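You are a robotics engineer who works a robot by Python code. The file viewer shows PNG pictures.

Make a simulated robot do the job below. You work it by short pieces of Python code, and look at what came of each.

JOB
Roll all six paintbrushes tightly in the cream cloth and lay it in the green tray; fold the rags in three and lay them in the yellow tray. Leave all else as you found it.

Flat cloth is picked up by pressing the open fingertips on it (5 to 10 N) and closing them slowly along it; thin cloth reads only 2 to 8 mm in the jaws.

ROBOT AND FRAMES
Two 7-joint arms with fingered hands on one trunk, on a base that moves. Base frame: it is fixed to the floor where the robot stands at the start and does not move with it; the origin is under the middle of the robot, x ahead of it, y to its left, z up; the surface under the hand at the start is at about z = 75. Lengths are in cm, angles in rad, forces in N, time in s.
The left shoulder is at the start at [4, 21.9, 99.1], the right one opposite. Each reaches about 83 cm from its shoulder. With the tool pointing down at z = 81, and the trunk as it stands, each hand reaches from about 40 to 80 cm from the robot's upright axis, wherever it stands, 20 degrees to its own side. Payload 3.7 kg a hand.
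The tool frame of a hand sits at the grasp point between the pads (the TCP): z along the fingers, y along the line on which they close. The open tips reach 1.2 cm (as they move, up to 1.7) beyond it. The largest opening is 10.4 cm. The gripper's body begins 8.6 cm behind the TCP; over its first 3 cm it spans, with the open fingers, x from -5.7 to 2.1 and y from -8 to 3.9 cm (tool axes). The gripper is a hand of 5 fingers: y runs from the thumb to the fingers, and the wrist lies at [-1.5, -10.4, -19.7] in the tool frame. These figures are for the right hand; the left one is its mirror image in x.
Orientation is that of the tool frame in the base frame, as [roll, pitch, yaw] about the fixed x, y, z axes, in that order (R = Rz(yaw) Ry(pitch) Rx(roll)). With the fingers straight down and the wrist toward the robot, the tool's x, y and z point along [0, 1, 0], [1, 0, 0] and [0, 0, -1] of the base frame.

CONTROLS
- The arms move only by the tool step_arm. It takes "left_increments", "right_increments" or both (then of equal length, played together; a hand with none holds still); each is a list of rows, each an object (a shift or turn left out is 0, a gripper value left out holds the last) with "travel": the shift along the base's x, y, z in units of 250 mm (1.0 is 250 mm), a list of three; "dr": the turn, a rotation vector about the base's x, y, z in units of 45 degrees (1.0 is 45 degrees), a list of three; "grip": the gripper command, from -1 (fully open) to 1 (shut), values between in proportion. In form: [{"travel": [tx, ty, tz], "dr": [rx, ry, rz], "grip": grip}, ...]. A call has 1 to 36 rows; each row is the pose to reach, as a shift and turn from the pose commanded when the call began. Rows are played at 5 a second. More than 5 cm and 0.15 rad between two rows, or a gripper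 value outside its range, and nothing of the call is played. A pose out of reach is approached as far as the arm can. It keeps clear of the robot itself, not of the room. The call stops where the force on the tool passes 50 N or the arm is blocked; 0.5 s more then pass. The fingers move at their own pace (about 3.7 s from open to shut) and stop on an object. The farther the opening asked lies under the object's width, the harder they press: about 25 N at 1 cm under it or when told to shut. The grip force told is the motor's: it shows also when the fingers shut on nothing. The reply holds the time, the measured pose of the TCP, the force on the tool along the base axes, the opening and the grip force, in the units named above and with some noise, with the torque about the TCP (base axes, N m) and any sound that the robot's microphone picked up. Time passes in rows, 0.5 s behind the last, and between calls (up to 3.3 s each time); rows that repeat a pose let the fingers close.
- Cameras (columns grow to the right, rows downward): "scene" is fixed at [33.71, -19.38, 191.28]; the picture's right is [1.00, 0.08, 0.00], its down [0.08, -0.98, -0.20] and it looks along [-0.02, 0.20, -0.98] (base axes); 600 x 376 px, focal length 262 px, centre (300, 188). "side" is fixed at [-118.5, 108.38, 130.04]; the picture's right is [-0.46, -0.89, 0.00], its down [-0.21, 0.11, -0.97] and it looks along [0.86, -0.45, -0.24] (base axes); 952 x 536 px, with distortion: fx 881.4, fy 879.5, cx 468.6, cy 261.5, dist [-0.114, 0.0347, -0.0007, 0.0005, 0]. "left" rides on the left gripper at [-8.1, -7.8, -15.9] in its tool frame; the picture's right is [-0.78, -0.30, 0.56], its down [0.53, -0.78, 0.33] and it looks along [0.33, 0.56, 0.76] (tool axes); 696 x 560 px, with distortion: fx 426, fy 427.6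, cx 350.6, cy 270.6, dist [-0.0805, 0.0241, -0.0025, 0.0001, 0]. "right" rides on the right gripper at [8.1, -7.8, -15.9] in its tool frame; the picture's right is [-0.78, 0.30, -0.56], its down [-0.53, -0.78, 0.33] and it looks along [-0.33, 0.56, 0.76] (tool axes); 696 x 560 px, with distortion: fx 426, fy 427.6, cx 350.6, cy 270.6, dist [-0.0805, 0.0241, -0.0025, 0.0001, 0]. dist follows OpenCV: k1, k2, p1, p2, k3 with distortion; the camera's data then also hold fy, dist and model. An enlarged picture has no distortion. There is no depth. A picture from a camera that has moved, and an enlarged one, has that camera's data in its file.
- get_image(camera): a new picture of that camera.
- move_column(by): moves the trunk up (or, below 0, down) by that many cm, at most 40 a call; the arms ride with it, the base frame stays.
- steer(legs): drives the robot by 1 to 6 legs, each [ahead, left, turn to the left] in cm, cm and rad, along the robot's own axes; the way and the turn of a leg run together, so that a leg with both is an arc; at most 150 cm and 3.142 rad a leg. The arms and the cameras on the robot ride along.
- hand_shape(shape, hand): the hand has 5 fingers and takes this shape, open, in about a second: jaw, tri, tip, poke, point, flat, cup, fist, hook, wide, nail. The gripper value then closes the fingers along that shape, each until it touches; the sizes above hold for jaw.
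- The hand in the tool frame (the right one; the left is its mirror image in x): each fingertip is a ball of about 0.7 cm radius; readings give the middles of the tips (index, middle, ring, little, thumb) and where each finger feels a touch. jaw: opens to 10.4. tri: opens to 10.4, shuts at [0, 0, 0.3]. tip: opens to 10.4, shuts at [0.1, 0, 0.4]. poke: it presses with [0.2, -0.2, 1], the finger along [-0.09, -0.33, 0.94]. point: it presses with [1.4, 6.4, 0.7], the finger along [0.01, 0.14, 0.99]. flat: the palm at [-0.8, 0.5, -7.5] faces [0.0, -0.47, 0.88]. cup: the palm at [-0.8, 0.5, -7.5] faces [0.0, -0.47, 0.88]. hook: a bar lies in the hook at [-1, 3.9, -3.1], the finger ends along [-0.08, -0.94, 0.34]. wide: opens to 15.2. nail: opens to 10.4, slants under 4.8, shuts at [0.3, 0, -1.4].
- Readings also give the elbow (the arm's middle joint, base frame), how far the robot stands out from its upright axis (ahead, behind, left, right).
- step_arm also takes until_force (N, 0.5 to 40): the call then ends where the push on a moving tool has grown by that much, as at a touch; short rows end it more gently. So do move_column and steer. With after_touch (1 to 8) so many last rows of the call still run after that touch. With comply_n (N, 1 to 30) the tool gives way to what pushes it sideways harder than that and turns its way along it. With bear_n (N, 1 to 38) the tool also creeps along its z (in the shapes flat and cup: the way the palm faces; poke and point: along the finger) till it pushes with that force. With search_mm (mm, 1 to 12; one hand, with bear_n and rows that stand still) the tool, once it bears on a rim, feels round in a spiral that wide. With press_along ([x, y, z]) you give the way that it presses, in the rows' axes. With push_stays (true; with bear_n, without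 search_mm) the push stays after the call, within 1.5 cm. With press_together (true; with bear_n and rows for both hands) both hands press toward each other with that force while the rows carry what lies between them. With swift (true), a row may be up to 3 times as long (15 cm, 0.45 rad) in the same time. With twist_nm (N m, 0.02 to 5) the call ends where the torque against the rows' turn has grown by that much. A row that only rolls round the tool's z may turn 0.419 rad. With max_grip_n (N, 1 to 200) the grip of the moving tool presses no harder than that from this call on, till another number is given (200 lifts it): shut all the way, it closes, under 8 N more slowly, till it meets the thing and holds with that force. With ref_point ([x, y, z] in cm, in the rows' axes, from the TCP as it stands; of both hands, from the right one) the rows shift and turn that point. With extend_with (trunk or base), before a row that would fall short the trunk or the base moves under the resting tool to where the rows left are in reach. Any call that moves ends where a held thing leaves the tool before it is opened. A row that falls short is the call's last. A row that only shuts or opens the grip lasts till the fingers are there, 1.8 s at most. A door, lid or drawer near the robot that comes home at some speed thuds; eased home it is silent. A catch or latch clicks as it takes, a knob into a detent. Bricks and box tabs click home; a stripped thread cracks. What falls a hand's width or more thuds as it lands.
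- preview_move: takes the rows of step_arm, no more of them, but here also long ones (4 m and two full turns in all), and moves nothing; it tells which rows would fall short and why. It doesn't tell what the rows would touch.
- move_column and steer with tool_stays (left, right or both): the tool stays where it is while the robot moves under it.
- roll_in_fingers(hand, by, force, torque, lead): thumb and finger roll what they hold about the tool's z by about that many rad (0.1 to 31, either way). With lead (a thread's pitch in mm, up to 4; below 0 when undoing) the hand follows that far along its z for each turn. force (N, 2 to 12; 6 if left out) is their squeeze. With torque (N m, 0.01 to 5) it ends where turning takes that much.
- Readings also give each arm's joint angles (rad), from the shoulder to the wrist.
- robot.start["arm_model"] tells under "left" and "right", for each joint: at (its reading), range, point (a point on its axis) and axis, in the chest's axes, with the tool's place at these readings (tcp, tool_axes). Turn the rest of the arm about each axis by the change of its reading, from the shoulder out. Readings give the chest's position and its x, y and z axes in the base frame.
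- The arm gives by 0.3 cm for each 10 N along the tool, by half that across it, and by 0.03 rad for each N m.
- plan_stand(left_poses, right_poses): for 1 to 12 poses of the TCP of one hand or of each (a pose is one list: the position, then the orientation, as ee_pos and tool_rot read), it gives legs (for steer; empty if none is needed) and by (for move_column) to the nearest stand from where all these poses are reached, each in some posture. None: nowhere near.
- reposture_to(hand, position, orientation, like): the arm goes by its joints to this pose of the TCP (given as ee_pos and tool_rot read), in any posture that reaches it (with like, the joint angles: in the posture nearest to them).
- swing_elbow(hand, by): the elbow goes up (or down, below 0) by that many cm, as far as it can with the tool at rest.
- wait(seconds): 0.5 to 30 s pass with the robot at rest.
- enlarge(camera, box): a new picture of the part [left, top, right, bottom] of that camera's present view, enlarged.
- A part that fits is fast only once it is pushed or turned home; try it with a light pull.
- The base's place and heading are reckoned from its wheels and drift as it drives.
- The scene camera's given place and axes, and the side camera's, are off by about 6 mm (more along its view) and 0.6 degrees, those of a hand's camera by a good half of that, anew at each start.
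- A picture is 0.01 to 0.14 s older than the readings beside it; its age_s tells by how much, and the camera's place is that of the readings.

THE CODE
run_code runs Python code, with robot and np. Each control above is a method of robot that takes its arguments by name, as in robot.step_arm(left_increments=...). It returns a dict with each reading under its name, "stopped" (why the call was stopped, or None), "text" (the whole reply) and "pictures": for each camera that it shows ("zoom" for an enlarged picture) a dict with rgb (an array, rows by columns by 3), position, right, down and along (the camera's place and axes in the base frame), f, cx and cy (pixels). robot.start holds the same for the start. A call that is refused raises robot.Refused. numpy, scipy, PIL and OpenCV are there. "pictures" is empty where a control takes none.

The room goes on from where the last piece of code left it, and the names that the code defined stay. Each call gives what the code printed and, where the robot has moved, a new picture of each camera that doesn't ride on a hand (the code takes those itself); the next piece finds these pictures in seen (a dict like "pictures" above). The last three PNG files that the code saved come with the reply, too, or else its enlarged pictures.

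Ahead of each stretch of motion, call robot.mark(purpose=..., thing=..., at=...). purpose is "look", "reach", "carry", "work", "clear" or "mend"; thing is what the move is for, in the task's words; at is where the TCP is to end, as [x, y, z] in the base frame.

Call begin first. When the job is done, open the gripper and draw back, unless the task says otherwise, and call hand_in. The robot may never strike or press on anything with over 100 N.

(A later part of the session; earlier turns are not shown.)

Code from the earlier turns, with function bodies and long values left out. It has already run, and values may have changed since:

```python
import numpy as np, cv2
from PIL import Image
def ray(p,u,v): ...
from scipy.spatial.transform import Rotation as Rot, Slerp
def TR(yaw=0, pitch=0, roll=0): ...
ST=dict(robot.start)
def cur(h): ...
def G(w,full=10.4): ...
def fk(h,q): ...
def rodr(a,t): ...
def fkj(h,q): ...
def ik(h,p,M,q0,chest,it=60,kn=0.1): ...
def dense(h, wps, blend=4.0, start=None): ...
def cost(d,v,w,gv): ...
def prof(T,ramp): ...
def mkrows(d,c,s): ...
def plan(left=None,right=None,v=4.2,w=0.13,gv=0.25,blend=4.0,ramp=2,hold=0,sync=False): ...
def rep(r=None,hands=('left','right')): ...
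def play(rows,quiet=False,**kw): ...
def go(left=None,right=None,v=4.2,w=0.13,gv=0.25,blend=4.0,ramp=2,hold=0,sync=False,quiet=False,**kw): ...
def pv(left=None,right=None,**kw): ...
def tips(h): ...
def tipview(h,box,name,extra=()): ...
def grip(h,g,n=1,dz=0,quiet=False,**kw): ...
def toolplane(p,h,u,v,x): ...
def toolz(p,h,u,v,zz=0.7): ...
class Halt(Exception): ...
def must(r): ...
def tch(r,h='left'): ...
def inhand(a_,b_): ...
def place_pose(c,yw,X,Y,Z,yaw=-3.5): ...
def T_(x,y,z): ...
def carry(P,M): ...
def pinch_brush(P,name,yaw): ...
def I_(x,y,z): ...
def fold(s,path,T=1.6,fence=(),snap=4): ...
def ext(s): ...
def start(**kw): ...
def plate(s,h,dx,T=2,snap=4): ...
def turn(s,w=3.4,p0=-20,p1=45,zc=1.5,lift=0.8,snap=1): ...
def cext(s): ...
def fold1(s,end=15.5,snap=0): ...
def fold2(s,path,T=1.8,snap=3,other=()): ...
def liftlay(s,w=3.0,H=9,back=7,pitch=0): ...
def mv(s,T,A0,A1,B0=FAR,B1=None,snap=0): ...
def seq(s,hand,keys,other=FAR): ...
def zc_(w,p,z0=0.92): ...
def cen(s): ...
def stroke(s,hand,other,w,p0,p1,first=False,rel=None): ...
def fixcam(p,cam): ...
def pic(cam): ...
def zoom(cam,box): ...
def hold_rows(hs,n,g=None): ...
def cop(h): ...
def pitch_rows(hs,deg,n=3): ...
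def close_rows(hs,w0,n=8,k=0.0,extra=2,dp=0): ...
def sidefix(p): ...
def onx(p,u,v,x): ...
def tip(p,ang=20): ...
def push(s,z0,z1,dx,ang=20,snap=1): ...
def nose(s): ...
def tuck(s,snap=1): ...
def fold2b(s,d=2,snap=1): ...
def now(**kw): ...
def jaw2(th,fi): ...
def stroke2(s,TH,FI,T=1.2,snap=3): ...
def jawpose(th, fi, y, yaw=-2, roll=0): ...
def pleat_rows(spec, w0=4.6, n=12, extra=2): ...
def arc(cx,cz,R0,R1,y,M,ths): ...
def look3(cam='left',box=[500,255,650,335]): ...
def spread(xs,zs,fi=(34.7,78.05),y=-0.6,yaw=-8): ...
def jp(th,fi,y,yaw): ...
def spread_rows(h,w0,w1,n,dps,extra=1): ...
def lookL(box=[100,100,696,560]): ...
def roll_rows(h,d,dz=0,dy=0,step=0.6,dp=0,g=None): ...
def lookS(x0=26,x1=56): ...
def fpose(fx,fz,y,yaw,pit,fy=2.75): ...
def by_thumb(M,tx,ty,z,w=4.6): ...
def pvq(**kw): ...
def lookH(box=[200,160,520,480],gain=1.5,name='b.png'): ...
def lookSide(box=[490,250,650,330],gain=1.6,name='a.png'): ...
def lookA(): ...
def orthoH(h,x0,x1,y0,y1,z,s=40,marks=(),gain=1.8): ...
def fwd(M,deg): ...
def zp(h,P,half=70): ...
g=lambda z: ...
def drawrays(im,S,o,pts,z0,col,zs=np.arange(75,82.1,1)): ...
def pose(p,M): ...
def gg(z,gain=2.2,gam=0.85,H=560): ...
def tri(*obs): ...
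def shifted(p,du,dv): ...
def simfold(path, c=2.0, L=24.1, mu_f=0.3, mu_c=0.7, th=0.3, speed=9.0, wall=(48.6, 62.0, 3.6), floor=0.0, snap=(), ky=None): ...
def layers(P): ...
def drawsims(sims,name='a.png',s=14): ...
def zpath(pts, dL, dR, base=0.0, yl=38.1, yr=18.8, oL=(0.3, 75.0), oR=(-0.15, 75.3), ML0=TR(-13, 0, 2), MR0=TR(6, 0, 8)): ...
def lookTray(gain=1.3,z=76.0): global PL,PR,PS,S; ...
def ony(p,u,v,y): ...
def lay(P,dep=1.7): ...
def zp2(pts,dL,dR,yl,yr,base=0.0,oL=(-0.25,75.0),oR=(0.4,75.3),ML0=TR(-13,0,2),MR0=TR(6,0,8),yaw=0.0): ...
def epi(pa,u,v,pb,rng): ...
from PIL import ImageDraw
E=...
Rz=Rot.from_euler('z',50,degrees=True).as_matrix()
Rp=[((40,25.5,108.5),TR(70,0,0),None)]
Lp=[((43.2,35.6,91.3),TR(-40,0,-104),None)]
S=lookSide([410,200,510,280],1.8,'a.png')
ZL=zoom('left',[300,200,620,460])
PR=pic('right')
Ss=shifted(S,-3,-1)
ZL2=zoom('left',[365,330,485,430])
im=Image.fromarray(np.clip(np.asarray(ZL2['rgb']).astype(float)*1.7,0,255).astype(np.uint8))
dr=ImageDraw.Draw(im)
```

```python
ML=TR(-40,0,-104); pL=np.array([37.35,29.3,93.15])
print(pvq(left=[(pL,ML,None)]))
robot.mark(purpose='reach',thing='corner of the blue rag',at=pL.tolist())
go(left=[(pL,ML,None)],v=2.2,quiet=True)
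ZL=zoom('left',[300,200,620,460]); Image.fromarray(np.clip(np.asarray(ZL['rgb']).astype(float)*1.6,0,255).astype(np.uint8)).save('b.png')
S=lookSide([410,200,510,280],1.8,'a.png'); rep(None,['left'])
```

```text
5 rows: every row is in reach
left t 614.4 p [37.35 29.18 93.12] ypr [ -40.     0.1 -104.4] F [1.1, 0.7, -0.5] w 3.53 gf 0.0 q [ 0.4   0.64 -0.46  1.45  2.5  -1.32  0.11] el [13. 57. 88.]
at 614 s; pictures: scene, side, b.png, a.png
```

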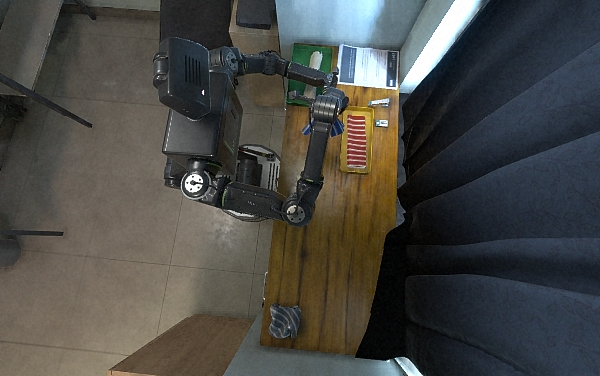

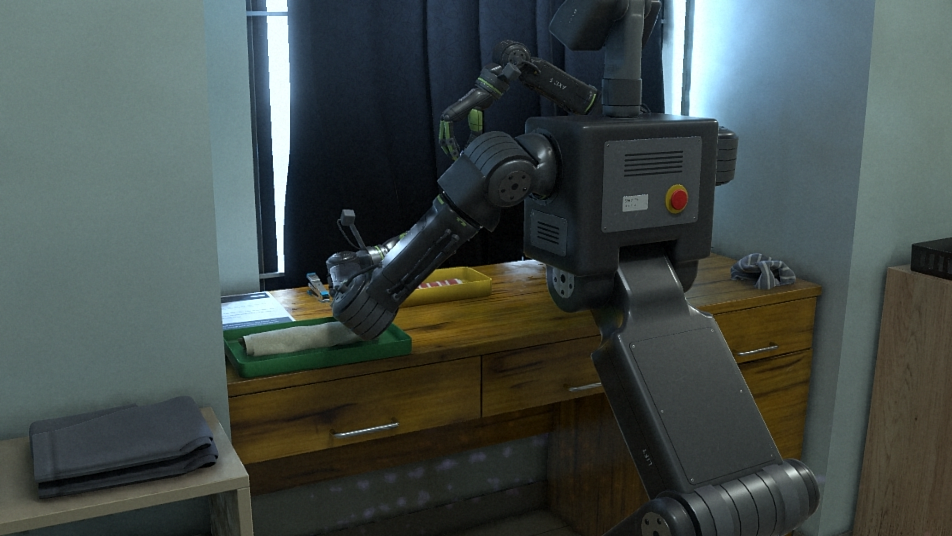

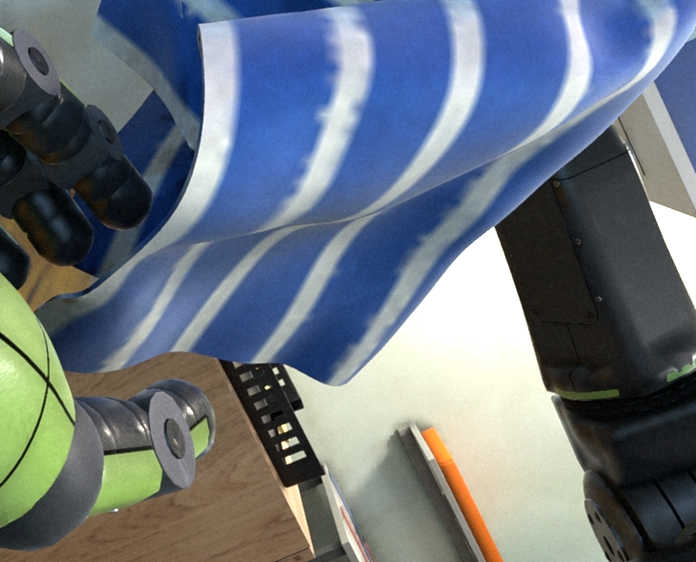

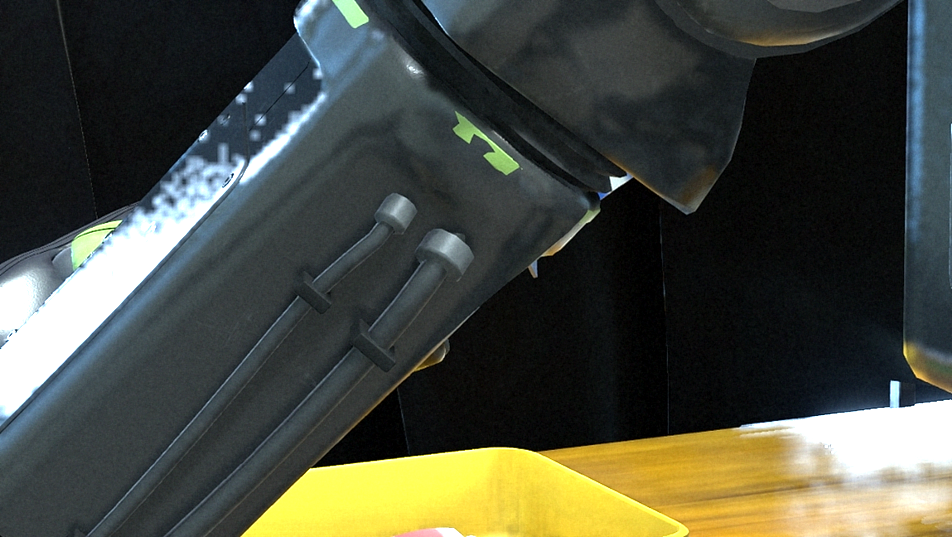

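```python
go(left=[(pL,ML,1.0)],gv=0.25,hold=3,max_grip_n=15)
ZL=zoom('left',[300,200,620,460]); Image.fromarray(np.clip(np.asarray(ZL['rgb']).astype(float)*1.6,0,255).astype(np.uint8)).save('b.png')
Lp=[((38.3,31,103),TR(-30,0,-66),None),((39,32,106.5),TR(-22,0,-52),None),((39.6,33.2,112),TR(-14,0,-28),None),((40,33,116.5),TR(-5,0,8),None)]
Rp=[((39.5,24.5,110),TR(60,0,10),None),((39.2,24,112.5),TR(50,0,18),G(3.5)),((39,15,112),TR(30,0,40),None),((39,12,94),TR(10,0,70),None)]
print(pvq(left=Lp,right=Rp))
```

```text
| left joints allow a turn about the tool's z of: [1.396, -2.094]
left t 617.4 p [37.36 29.36 93.16] ypr [ -40.     0.1 -103.8] F [0.8, 0.5, -0.7] w 0.0 gf 14.8 q [ 0.4   0.65 -0.46  1.45  2.5  -1.32  0.11] el [13. 57. 88.]
18 rows: every row is in reach
at 617 s; pictures: scene, side, b.png
```

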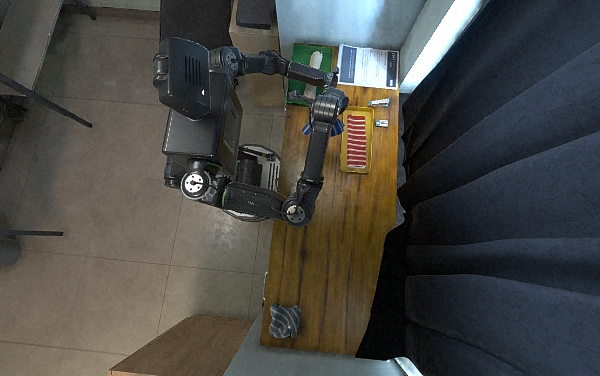

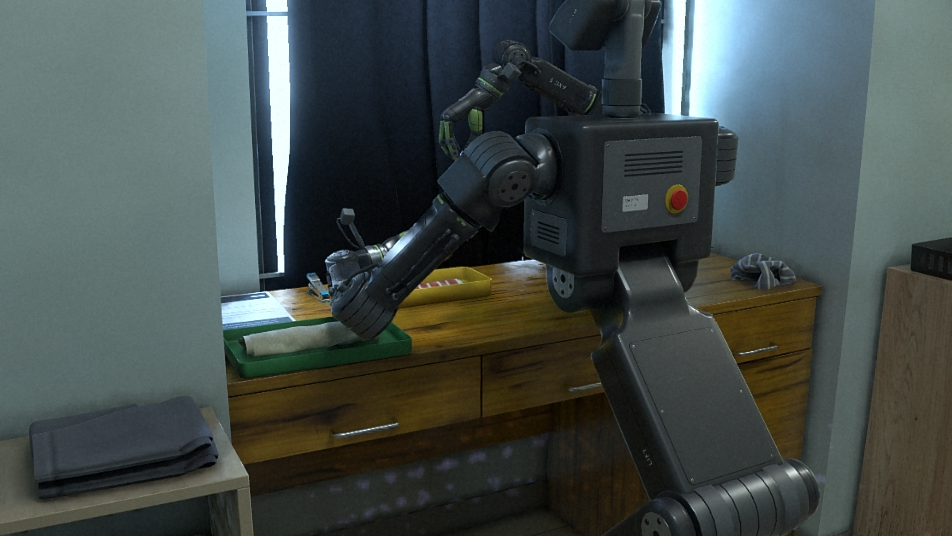

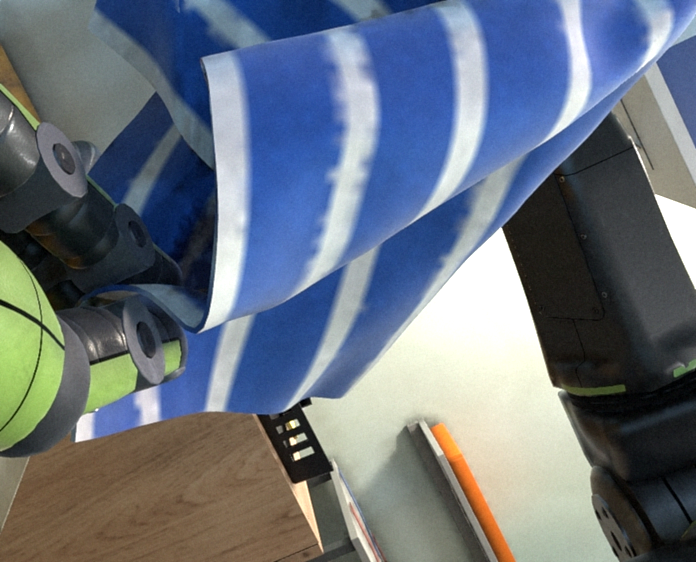

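```python
robot.mark(purpose='work',thing='blue rag, hung from one corner',at=[40,33,116.5])
go(left=Lp,right=Rp,v=3,gv=0.14,sync=True,hold=2)
S=lookSide([380,120,560,300],1.8,'a.png')
PL=pic('left'); PR=pic('right')
Image.fromarray(np.clip(np.asarray(PL['rgb']).astype(float)*1.4,0,255).astype(np.uint8)).save('b.png')
Image.fromarray(np.clip(np.asarray(PR['rgb']).astype(float)*1.4,0,255).astype(np.uint8)).save('c.png')
```

```text
| left joints allow a turn about the tool's z of: [2.269, -2.094]
  | right joints allow a turn about the tool's z of: [6.283, 0.0]
left t 623.0 p [ 40.03  32.99 116.5 ] ypr [-5.  -0.3  8. ] F [-0.1, -0.3, 0.4] w 0.0 gf 14.7 q [ 2.02  0.71 -1.23  1.93  1.46 -1.87  1.02] el [ 24.  58. 123.]
right t 623.0 p [38.93 12.1  94.06] ypr [10.1 -0.1 69.7] F [-0.3, -0.7, -0.1] w 3.38 gf 0.0 q [ 0.61  0.98 -0.84  2.12 -1.7   0.44 -2.16] el [ 13. -30.  97.]
at 623 s; pictures: scene, side, a.png, b.png, c.png
```

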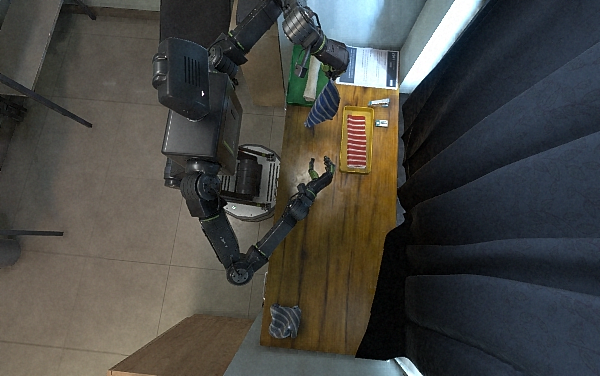

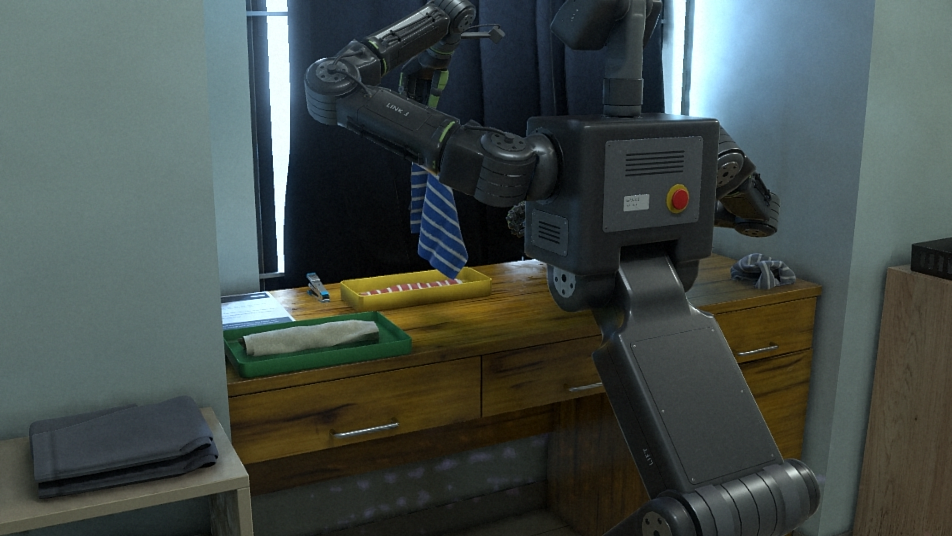

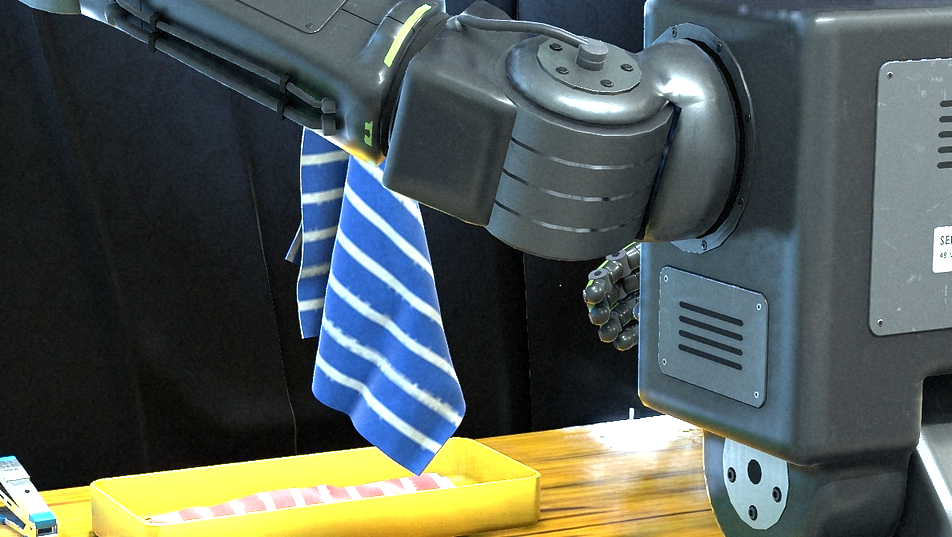

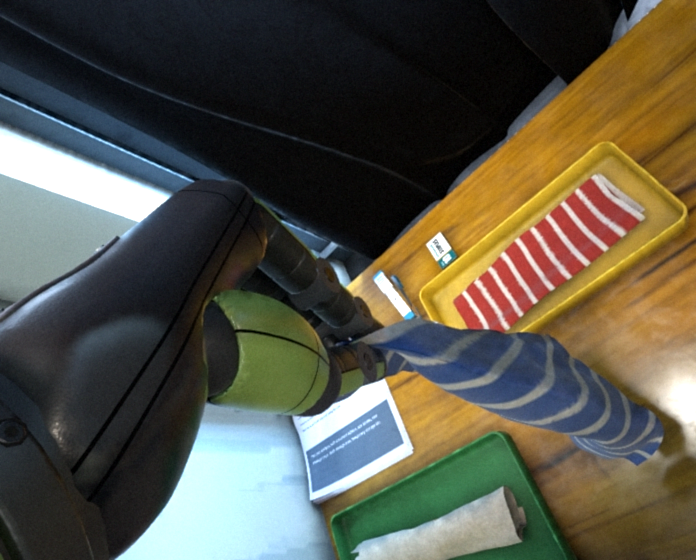

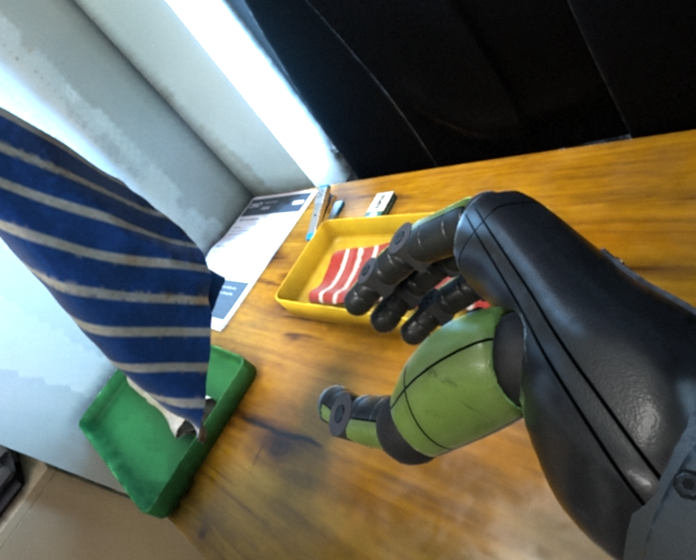

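```python
S=lookSide([390,150,490,290],1.8,'a.png')
ZL=zoom('left',[340,270,696,500]); ZR=zoom('right',[0,90,300,460])
Image.fromarray(np.clip(np.hstack([ZL['rgb'],ZR['rgb']]).astype(float)*1.7,0,255).astype(np.uint8)).save('b.png')
SC=zoom('scene',[285,60,365,135])
Image.fromarray(np.clip(np.asarray(SC['rgb']).astype(float)*1.6,0,255).astype(np.uint8)).resize((1200,752),Image.LANCZOS).save('c.png')
```

```text
at 627 s; pictures: a.png, b.png, c.png
```

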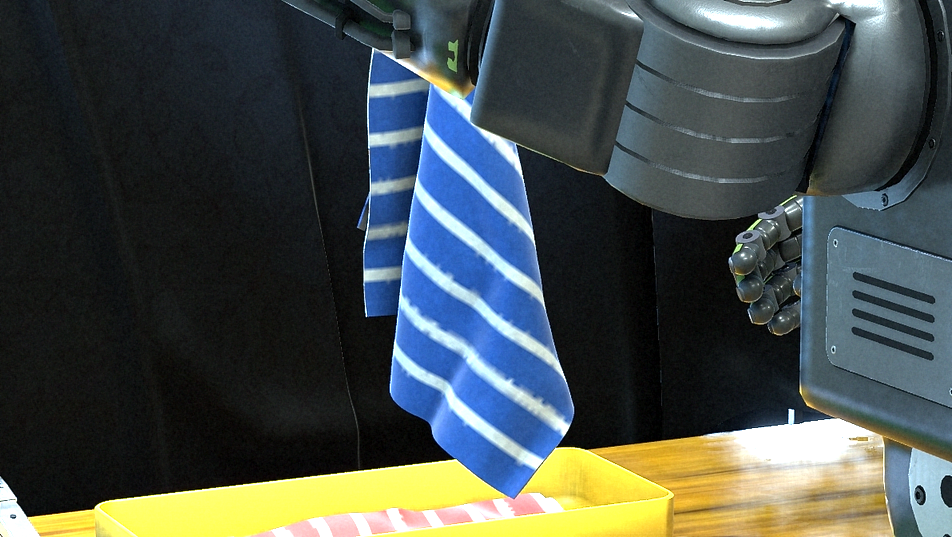

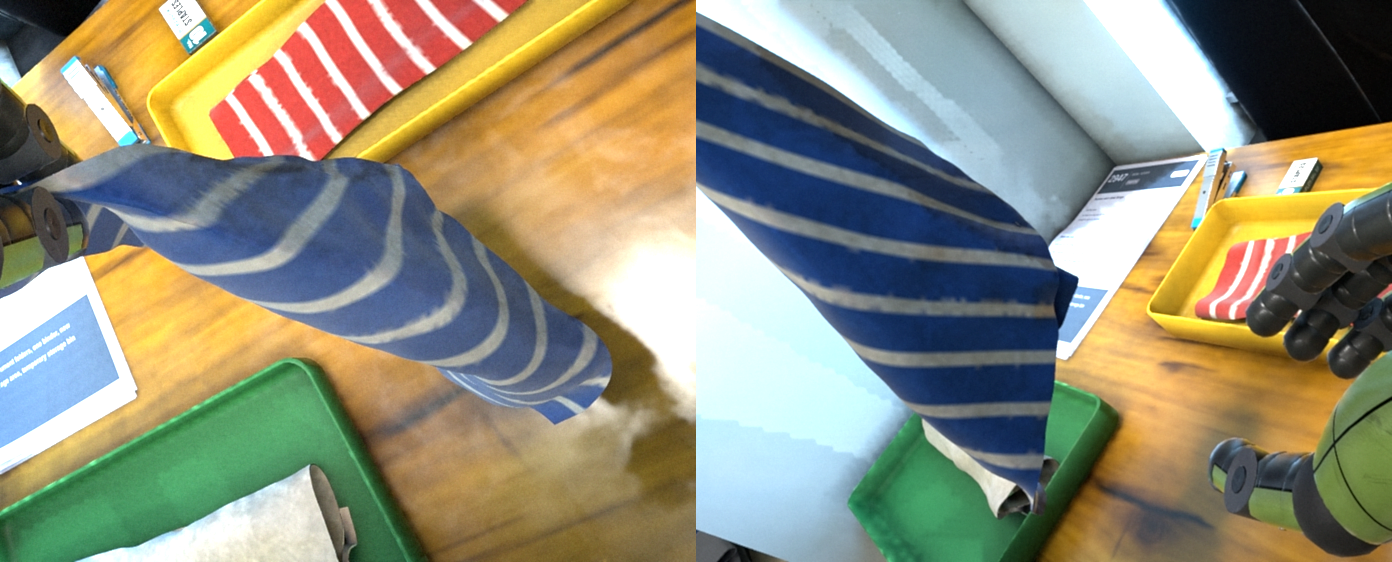

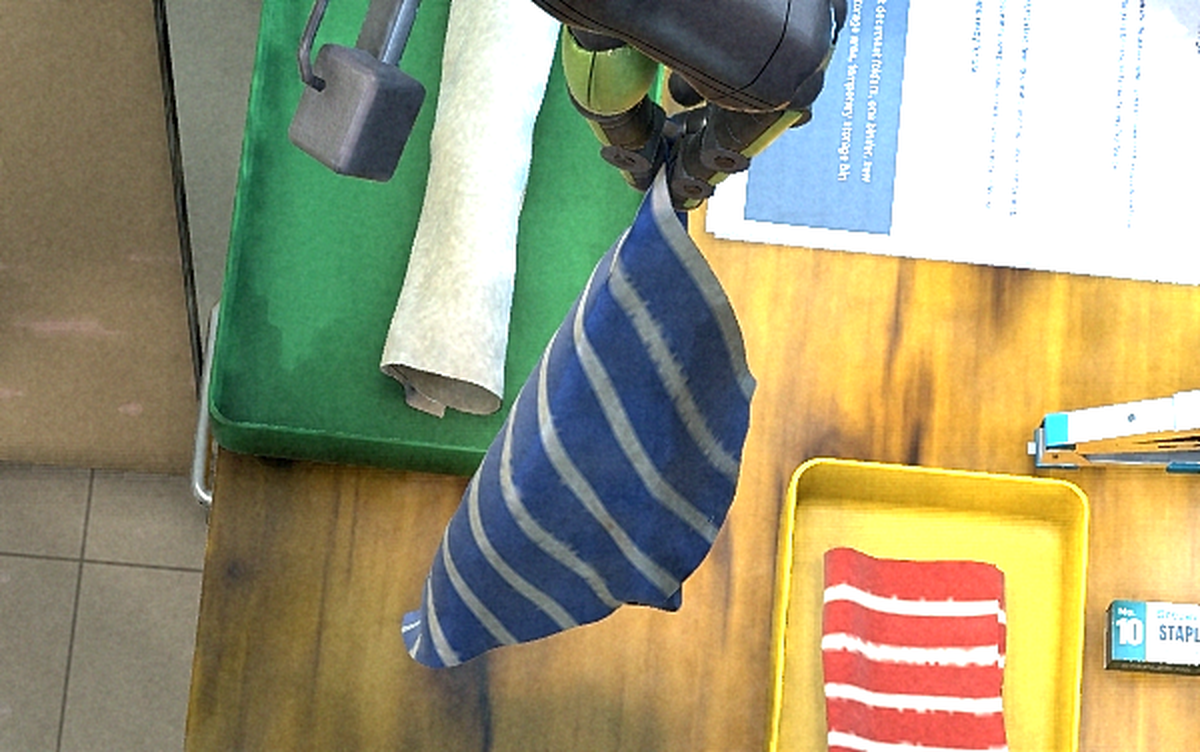

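```python
Ss=shifted(S,-3,-1); SsR=shifted(S,-2,1.5)
print('C',tri((Ss,358,229),(SC,755/2,383/2)))
print('B',tri((Ss,366,317),(SC,688/2,225/2)))
print('D',tri((Ss,514,498),(ZL,556,423)),tri((SsR,514,498),(ZR,1037-696,515)))
SC2=zoom('scene',[322,80,348,125]); 
Image.fromarray(np.clip(np.asarray(SC2['rgb']).astype(float)*1.8,0,255).astype(np.uint8)).resize((1200,752),Image.LANCZOS).save('c.png')
S2=lookSide([395,185,435,240],2.2,'a.png')
ZR2=zoom('right',[100,170,260,340]);Image.fromarray(np.clip(np.asarray(ZR2['rgb']).astype(float)*2.2,0,255).astype(np.uint8)).save('b.png')
```

```text
C (array([44.68, 35.84, 97.73]), array([0.9, 0.9]))
B (array([40.29, 40.32, 95.88]), array([4.06, 4.06]))
D (array([31.71, 32.13, 84.92]), array([0.04, 0.04])) (array([32.28, 32.15, 85.35]), array([0.06, 0.06]))
at 627 s; pictures: c.png, a.png, b.png
```

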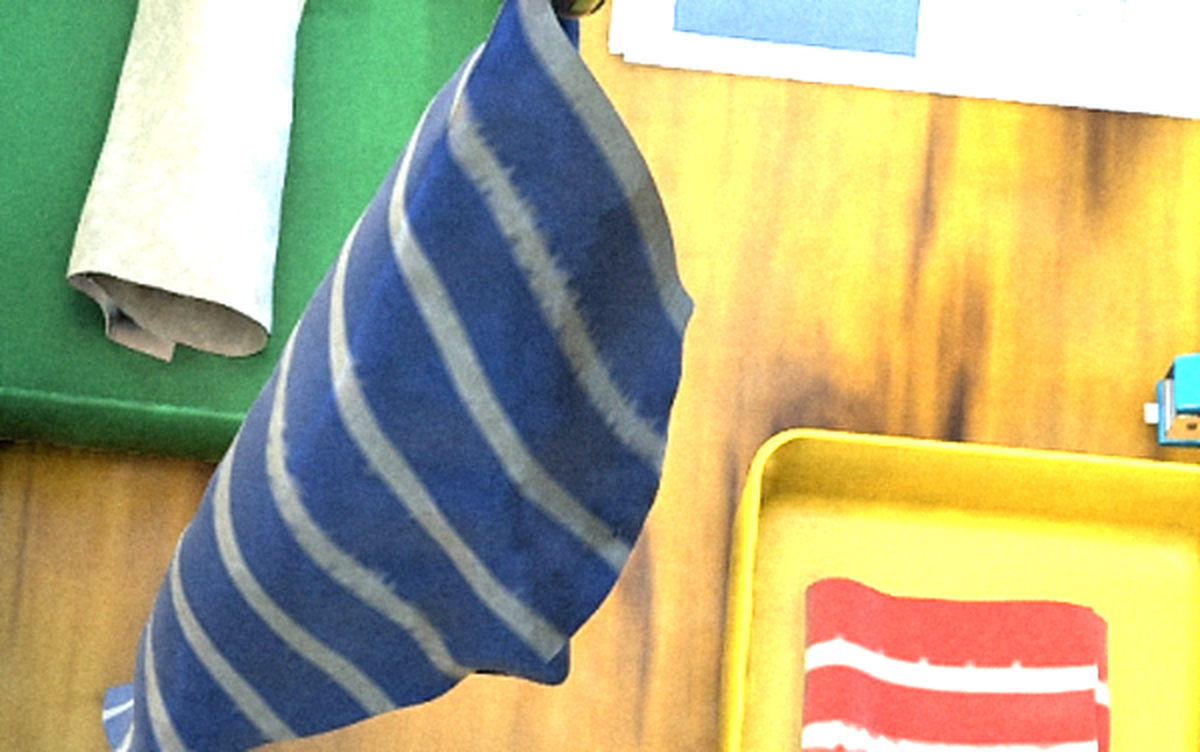

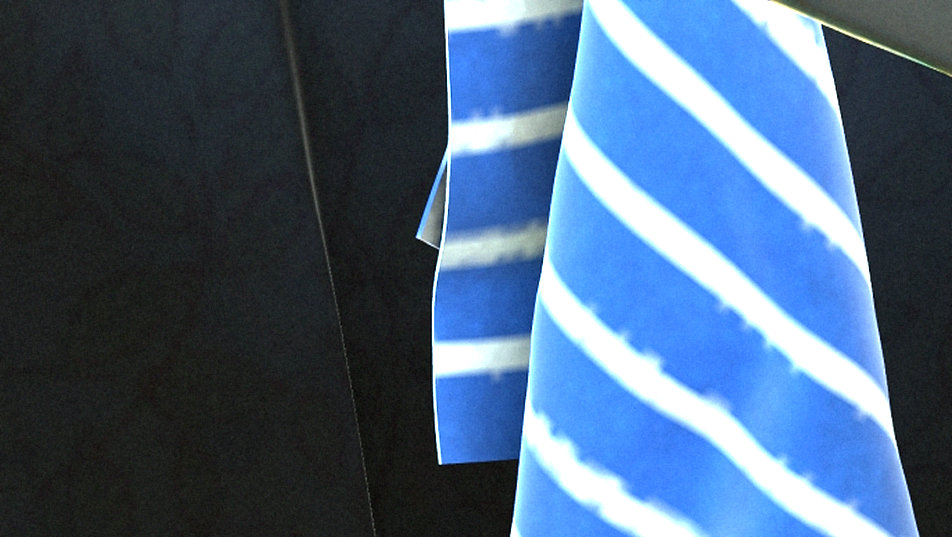

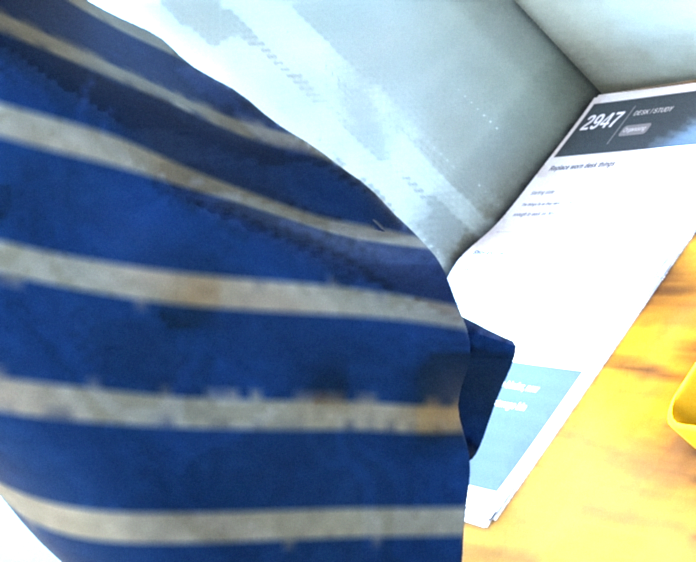

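```python
for n,a,b in [(2,(662,455),(420,245)),(3,(625,555),(462,320)),(4,(558,648),(460,420)),(5,(462,672),(463,522))]:
    print(n,tri((SC2,a[0]/2,a[1]/2),(ZR2,*b)))
print('C',tri((SC2,346,154),(shifted(S2,-2,1.5),417,237)))
print('B',tri((ZR2,513,347),(shifted(S2,-2,1.5),440,463)), tri((ZR2,513,347),(SC2,568/2,682/2)))
for yw in (-60,-90,-110,-125):
    print(yw,pvq(left=[((40,33,116.5),TR(yw,0,8),None)]))
for yw in (20,40,55):
    print(yw,pvq(right=[((46,22,98),TR(yw,0,73),None)]))
```

```text
2 (array([45.29, 34.42, 94.72]), array([0.33, 0.33]))
3 (array([44.35, 32.76, 93.1 ]), array([0.07, 0.07]))
4 (array([42.34, 30.77, 92.33]), array([0.69, 0.69]))
5 (array([40.25, 30.65, 90.77]), array([0.58, 0.58]))
C (array([44.79, 35.77, 98.17]), array([0.62, 0.62]))
B (array([45.3 , 34.06, 91.85]), array([0.95, 0.95])) (array([43.3, 29.2, 93.2]), array([0.1, 0.1]))
-60 10 rows: every row is in reach
-90 14 rows: every row is in reach
-110 17 rows: every row is in reach
-125 19 rows: every row is in reach
20 6 rows: every row is in reach
40 7 rows: every row is in reach
55 9 rows: every row is in reach
at 627 s; pictures: scene, side
```

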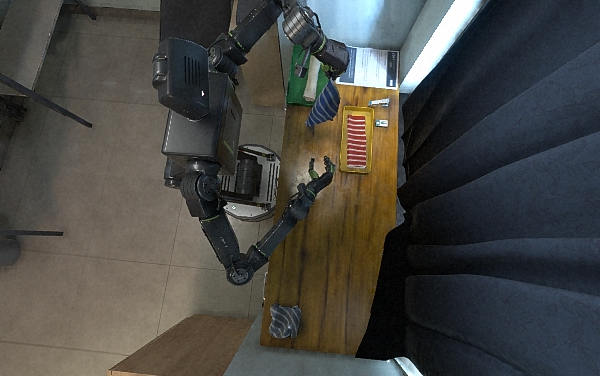

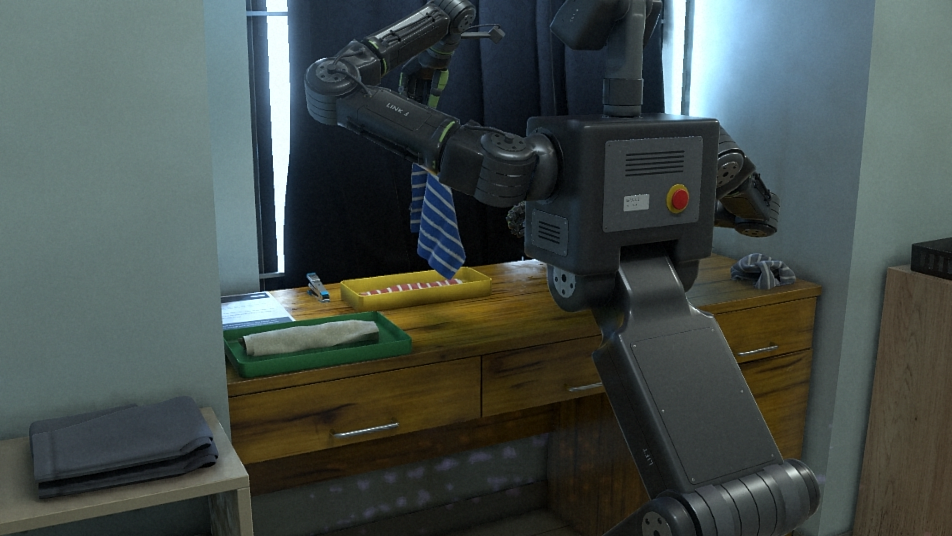

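```python
chest=np.array([-2.9,17.1,111.2])
print({k:ST[k] for k in ST if 'chest' in k})
q=np.array(ST['left_joint angles'])
for yw in (-5,-40,-75,-110):
    q,e,m,pts=ik('left',[40,33,116.5],TR(yw,0,8),q,chest,kn=0.02); print(yw,q.round(2),round(e,2),round(m,2),pts[3].round(0),pts[5].round(0))
q=np.array(ST['right_joint angles'])
for yw,p in ((10,(39,12,94)),(30,(44,17,97)),(55,(47.5,22,100)),(55,(42,27,99)),(65,(42,27,99))):
    q,e,m,pts=ik('right',p,fwd(TR(yw,0,76),0),q,chest,kn=0.02); print(yw,q.round(2),round(e,2),round(m,2),pts[3].round(0),pts[5].round(0))
Lp=[((40,33,116.5),TR(-110,0,8),None)]; Rp=[((46,16,97),TR(35,0,76),G(2.8)),((49,22,100.5),TR(55,0,78),None)]
print(pvq(left=Lp,right=Rp+[((42,27,99),TR(55,0,78),None)]))
```

```text
{'chest position': [-2.89, 17.01, 111.31], 'chest axes': [[1.0, -0.0028, -0.0014], [0.0028, 1.0, 0.0001], [0.0014, -0.0001, 1.0]]}
-5 [ 2.14  0.74 -1.39  1.92  1.53 -1.76  1.02] 0.0 0.24 [ 22.  59. 125.] [ 29.  33. 136.]
-40 [ 1.98  0.86 -1.2   1.89  1.69 -1.56  0.37] 0.0 0.45 [ 21.  62. 121.] [ 31.  39. 136.]
-75 [ 1.82  0.84 -1.05  1.71  1.95 -1.57 -0.31] 0.0 0.43 [ 23.  61. 118.] [ 36.  43. 136.]
-110 [ 1.76  0.7  -1.    1.44  2.18 -1.8  -0.9 ] 0.0 0.2 [ 26.  58. 117.] [ 42.  43. 136.]
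10 [ 0.52  0.96 -0.79  2.09 -1.49  0.38 -2.35] 0.0 0.43 [ 12. -30.  95.] [32. -9. 97.]
30 [ 0.74  0.54 -0.66  1.62 -1.24  0.96 -2.7 ] 0.0 0.3 [ 21. -20.  92.] [ 45.  -5. 100.]
55 [ 1.1   0.09 -0.58  0.83 -1.2   1.56 -3.  ] 1.07 0.0 [30. -7. 98.] [ 57.   2. 103.]
55 [ 0.99  0.15 -0.76  1.17 -1.14  1.32 -2.92] 0.0 0.08 [28. -8. 95.] [ 52.   7. 102.]
65 [ 1.06  0.   -0.65  0.89 -1.19  1.58 -3.  ] 1.02 0.0 [30. -4. 97.] [ 55.   9. 102.]
17 rows: every row is in reach
at 627 s; pictures: scene, side
```

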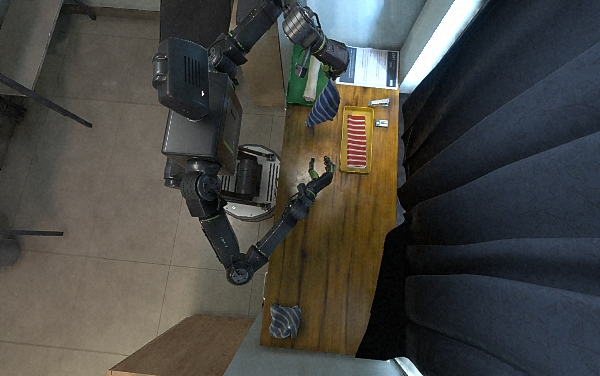

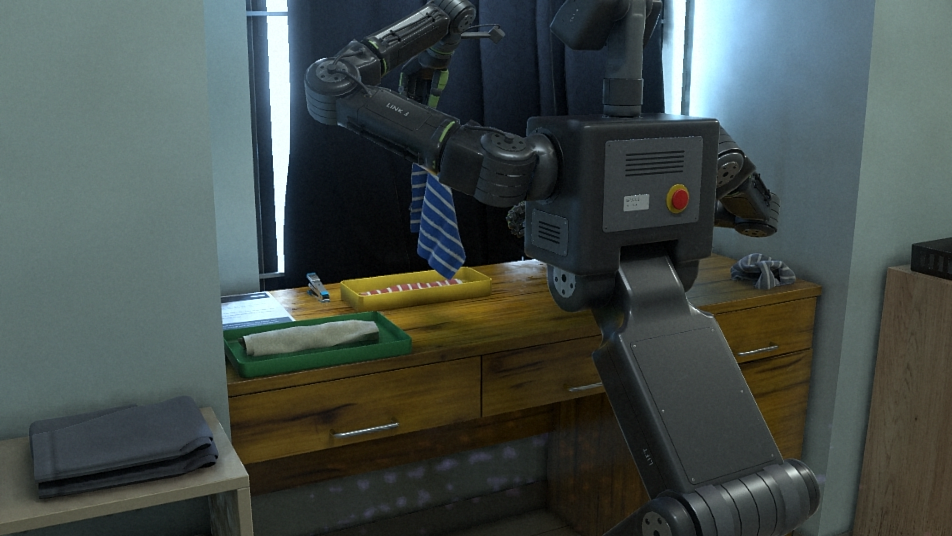

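```python
Lp=[((40,33,116.5),TR(-120,0,8),None)]; Rp=[((44.5,16,97.5),TR(30,0,76),G(3.2)),((46.3,21,100.5),TR(45,0,78),None)]
print(pvq(left=Lp,right=Rp))
robot.mark(purpose='reach',thing='second corner of the blue rag',at=[41,27.5,99.5])
go(left=Lp,right=Rp,v=3,w=0.12,hold=4)
S=lookSide([410,150,510,290],1.8,'a.png')
ZR=zoom('right',[40,150,400,450]); PL=pic('left')
Image.fromarray(np.clip(np.hstack([PL['rgb'],ZR['rgb'][:560]]).astype(float)*1.7,0,255).astype(np.uint8)).save('b.png')
SC=zoom('scene',[295,80,365,150])
Image.fromarray(np.clip(np.asarray(SC['rgb']).astype(float)*1.6,0,255).astype(np.uint8)).resize((1200,752),Image.LANCZOS).save('c.png')
```

```text
18 rows: every row is in reach
  | left joints allow a turn about the tool's z of: [0.873, -4.538]
  | right joints allow a turn about the tool's z of: [1.745, 0.0]
left t 632.0 p [ 39.93  33.   116.47] ypr [-119.9    0.2    8. ] F [-0.1, -0.3, 0.4] w 0.0 gf 15.1 q [ 1.76  0.65 -0.99  1.38  2.22 -1.89 -1.04] el [ 27.  57. 117.]
right t 632.0 p [ 46.4   20.92 100.45] ypr [44.8 -0.2 78.4] F [-0.1, -0.8, -0.4] w 3.2 gf 0.0 q [ 1.02  0.34 -0.79  1.21 -1.    1.21 -2.91] el [ 28. -14.  96.]
at 633 s; pictures: scene, side, a.png, b.png, c.png
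```

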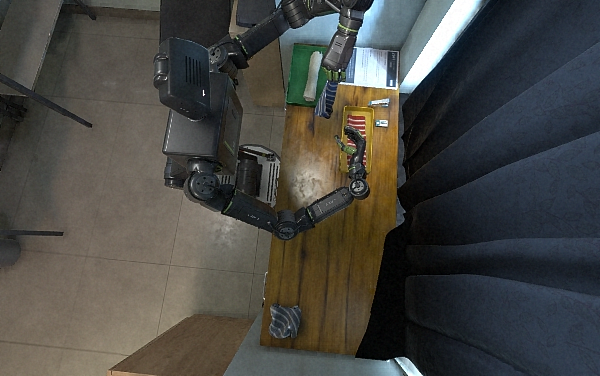

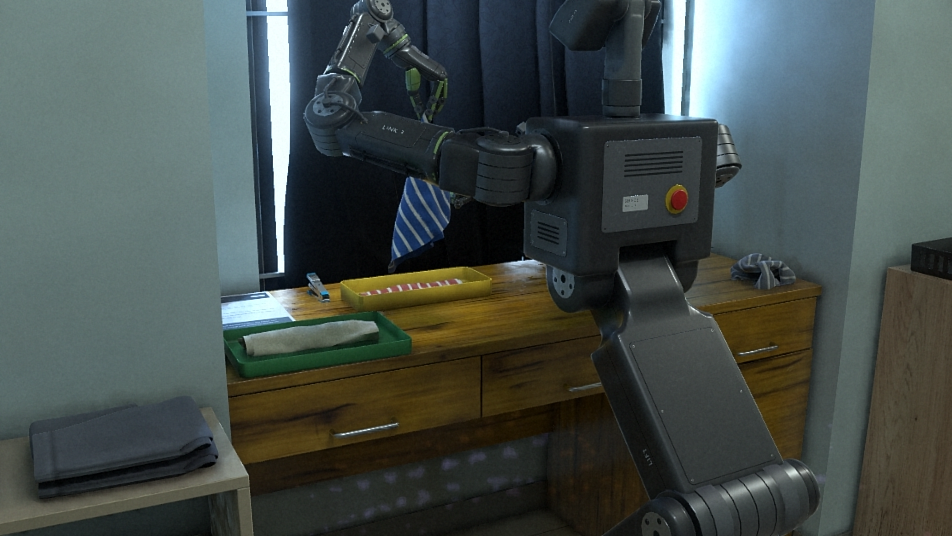

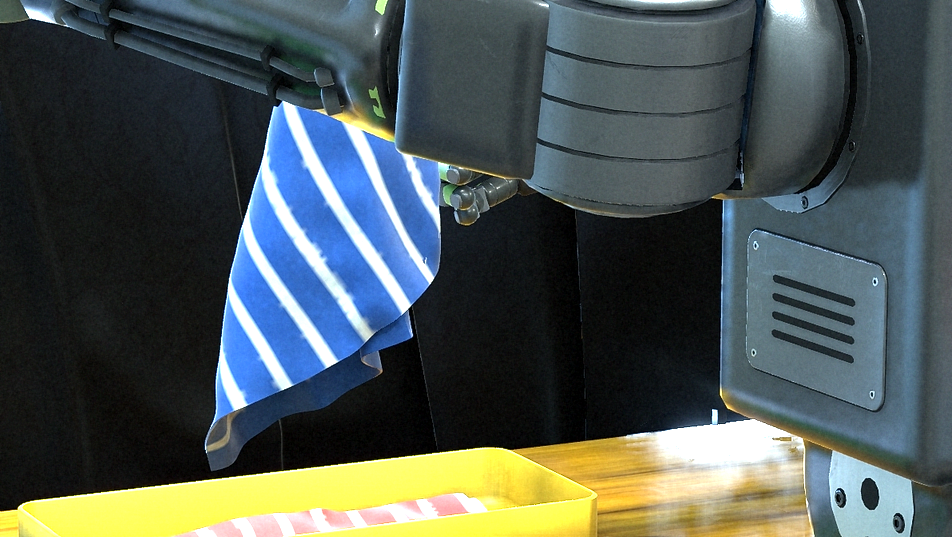

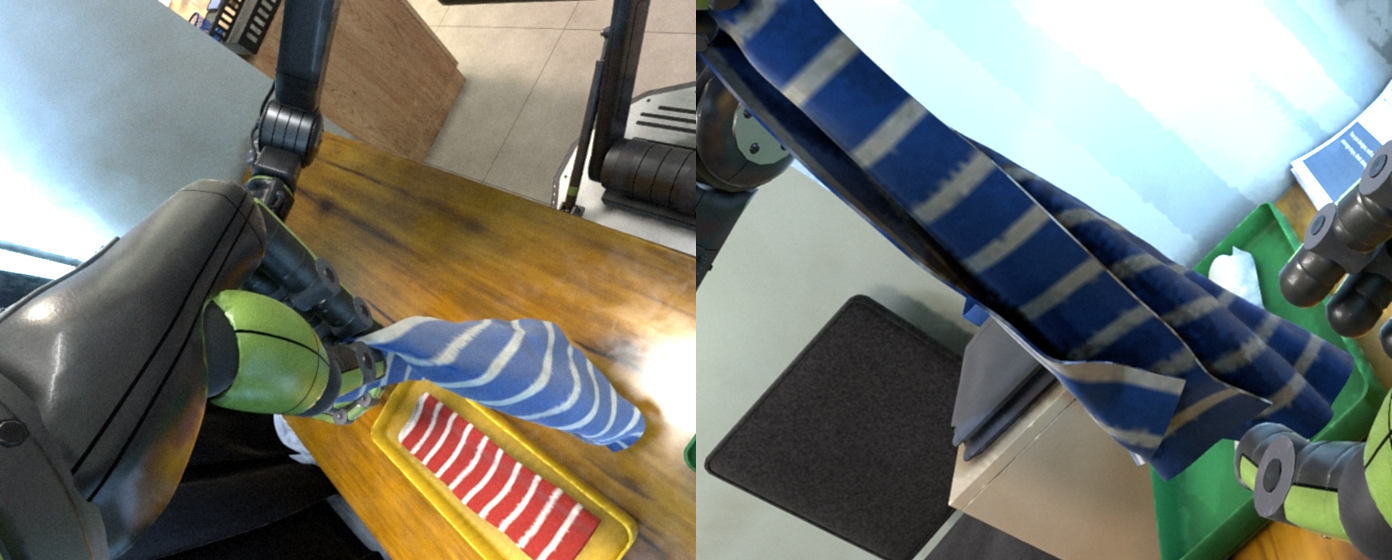

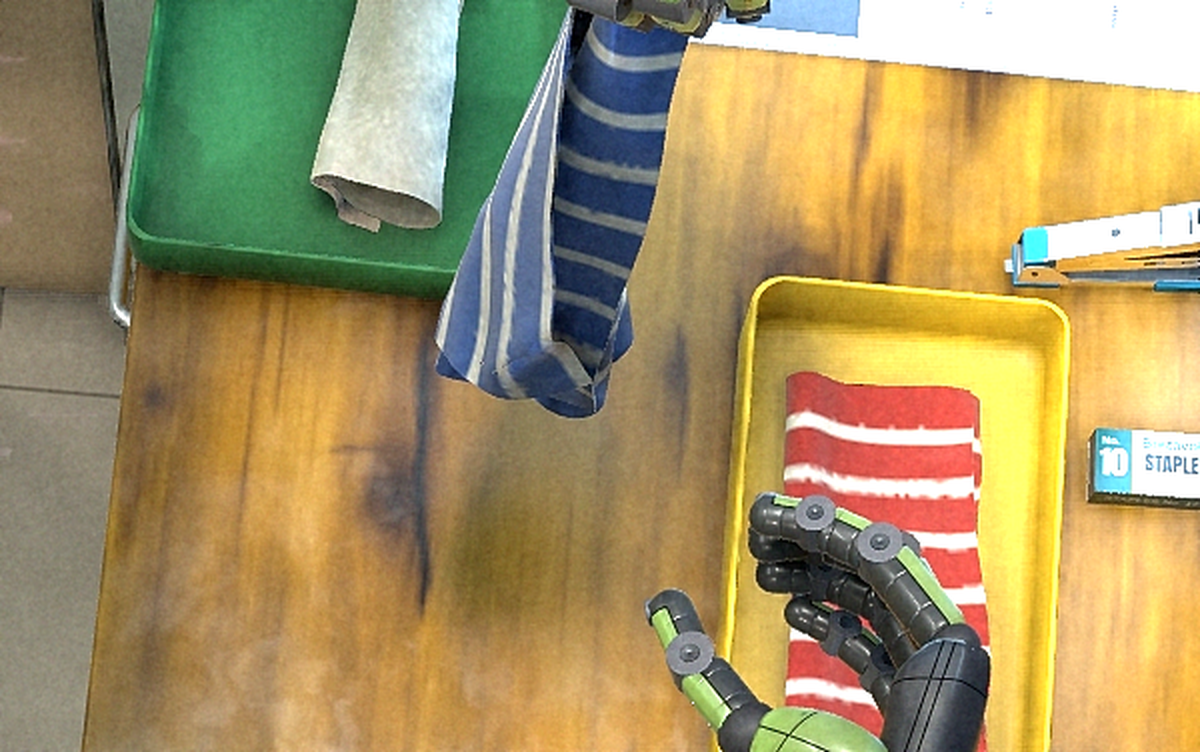

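```python
ZR2=zoom('right',[160,290,360,430]); Image.fromarray(np.clip(np.asarray(ZR2['rgb']).astype(float)*2.0,0,255).astype(np.uint8)).save('b.png')
SC2=zoom('scene',[314,106,340,124]); 
Image.fromarray(np.clip(np.asarray(SC2['rgb']).astype(float)*2.0,0,255).astype(np.uint8)).resize((1200,752),Image.LANCZOS).save('c.png')
S2=lookSide([420,190,470,250],1.7,'a.png')
print(tips('right'))
```

```text
[[ 47.68  22.88 100.94]
 [ 47.82  22.65  99.25]
 [ 48.4   22.19  97.69]
 [ 49.61  21.28  96.57]
 [ 44.5   19.4  100.34]]
at 635 s; pictures: b.png, c.png, a.png
```

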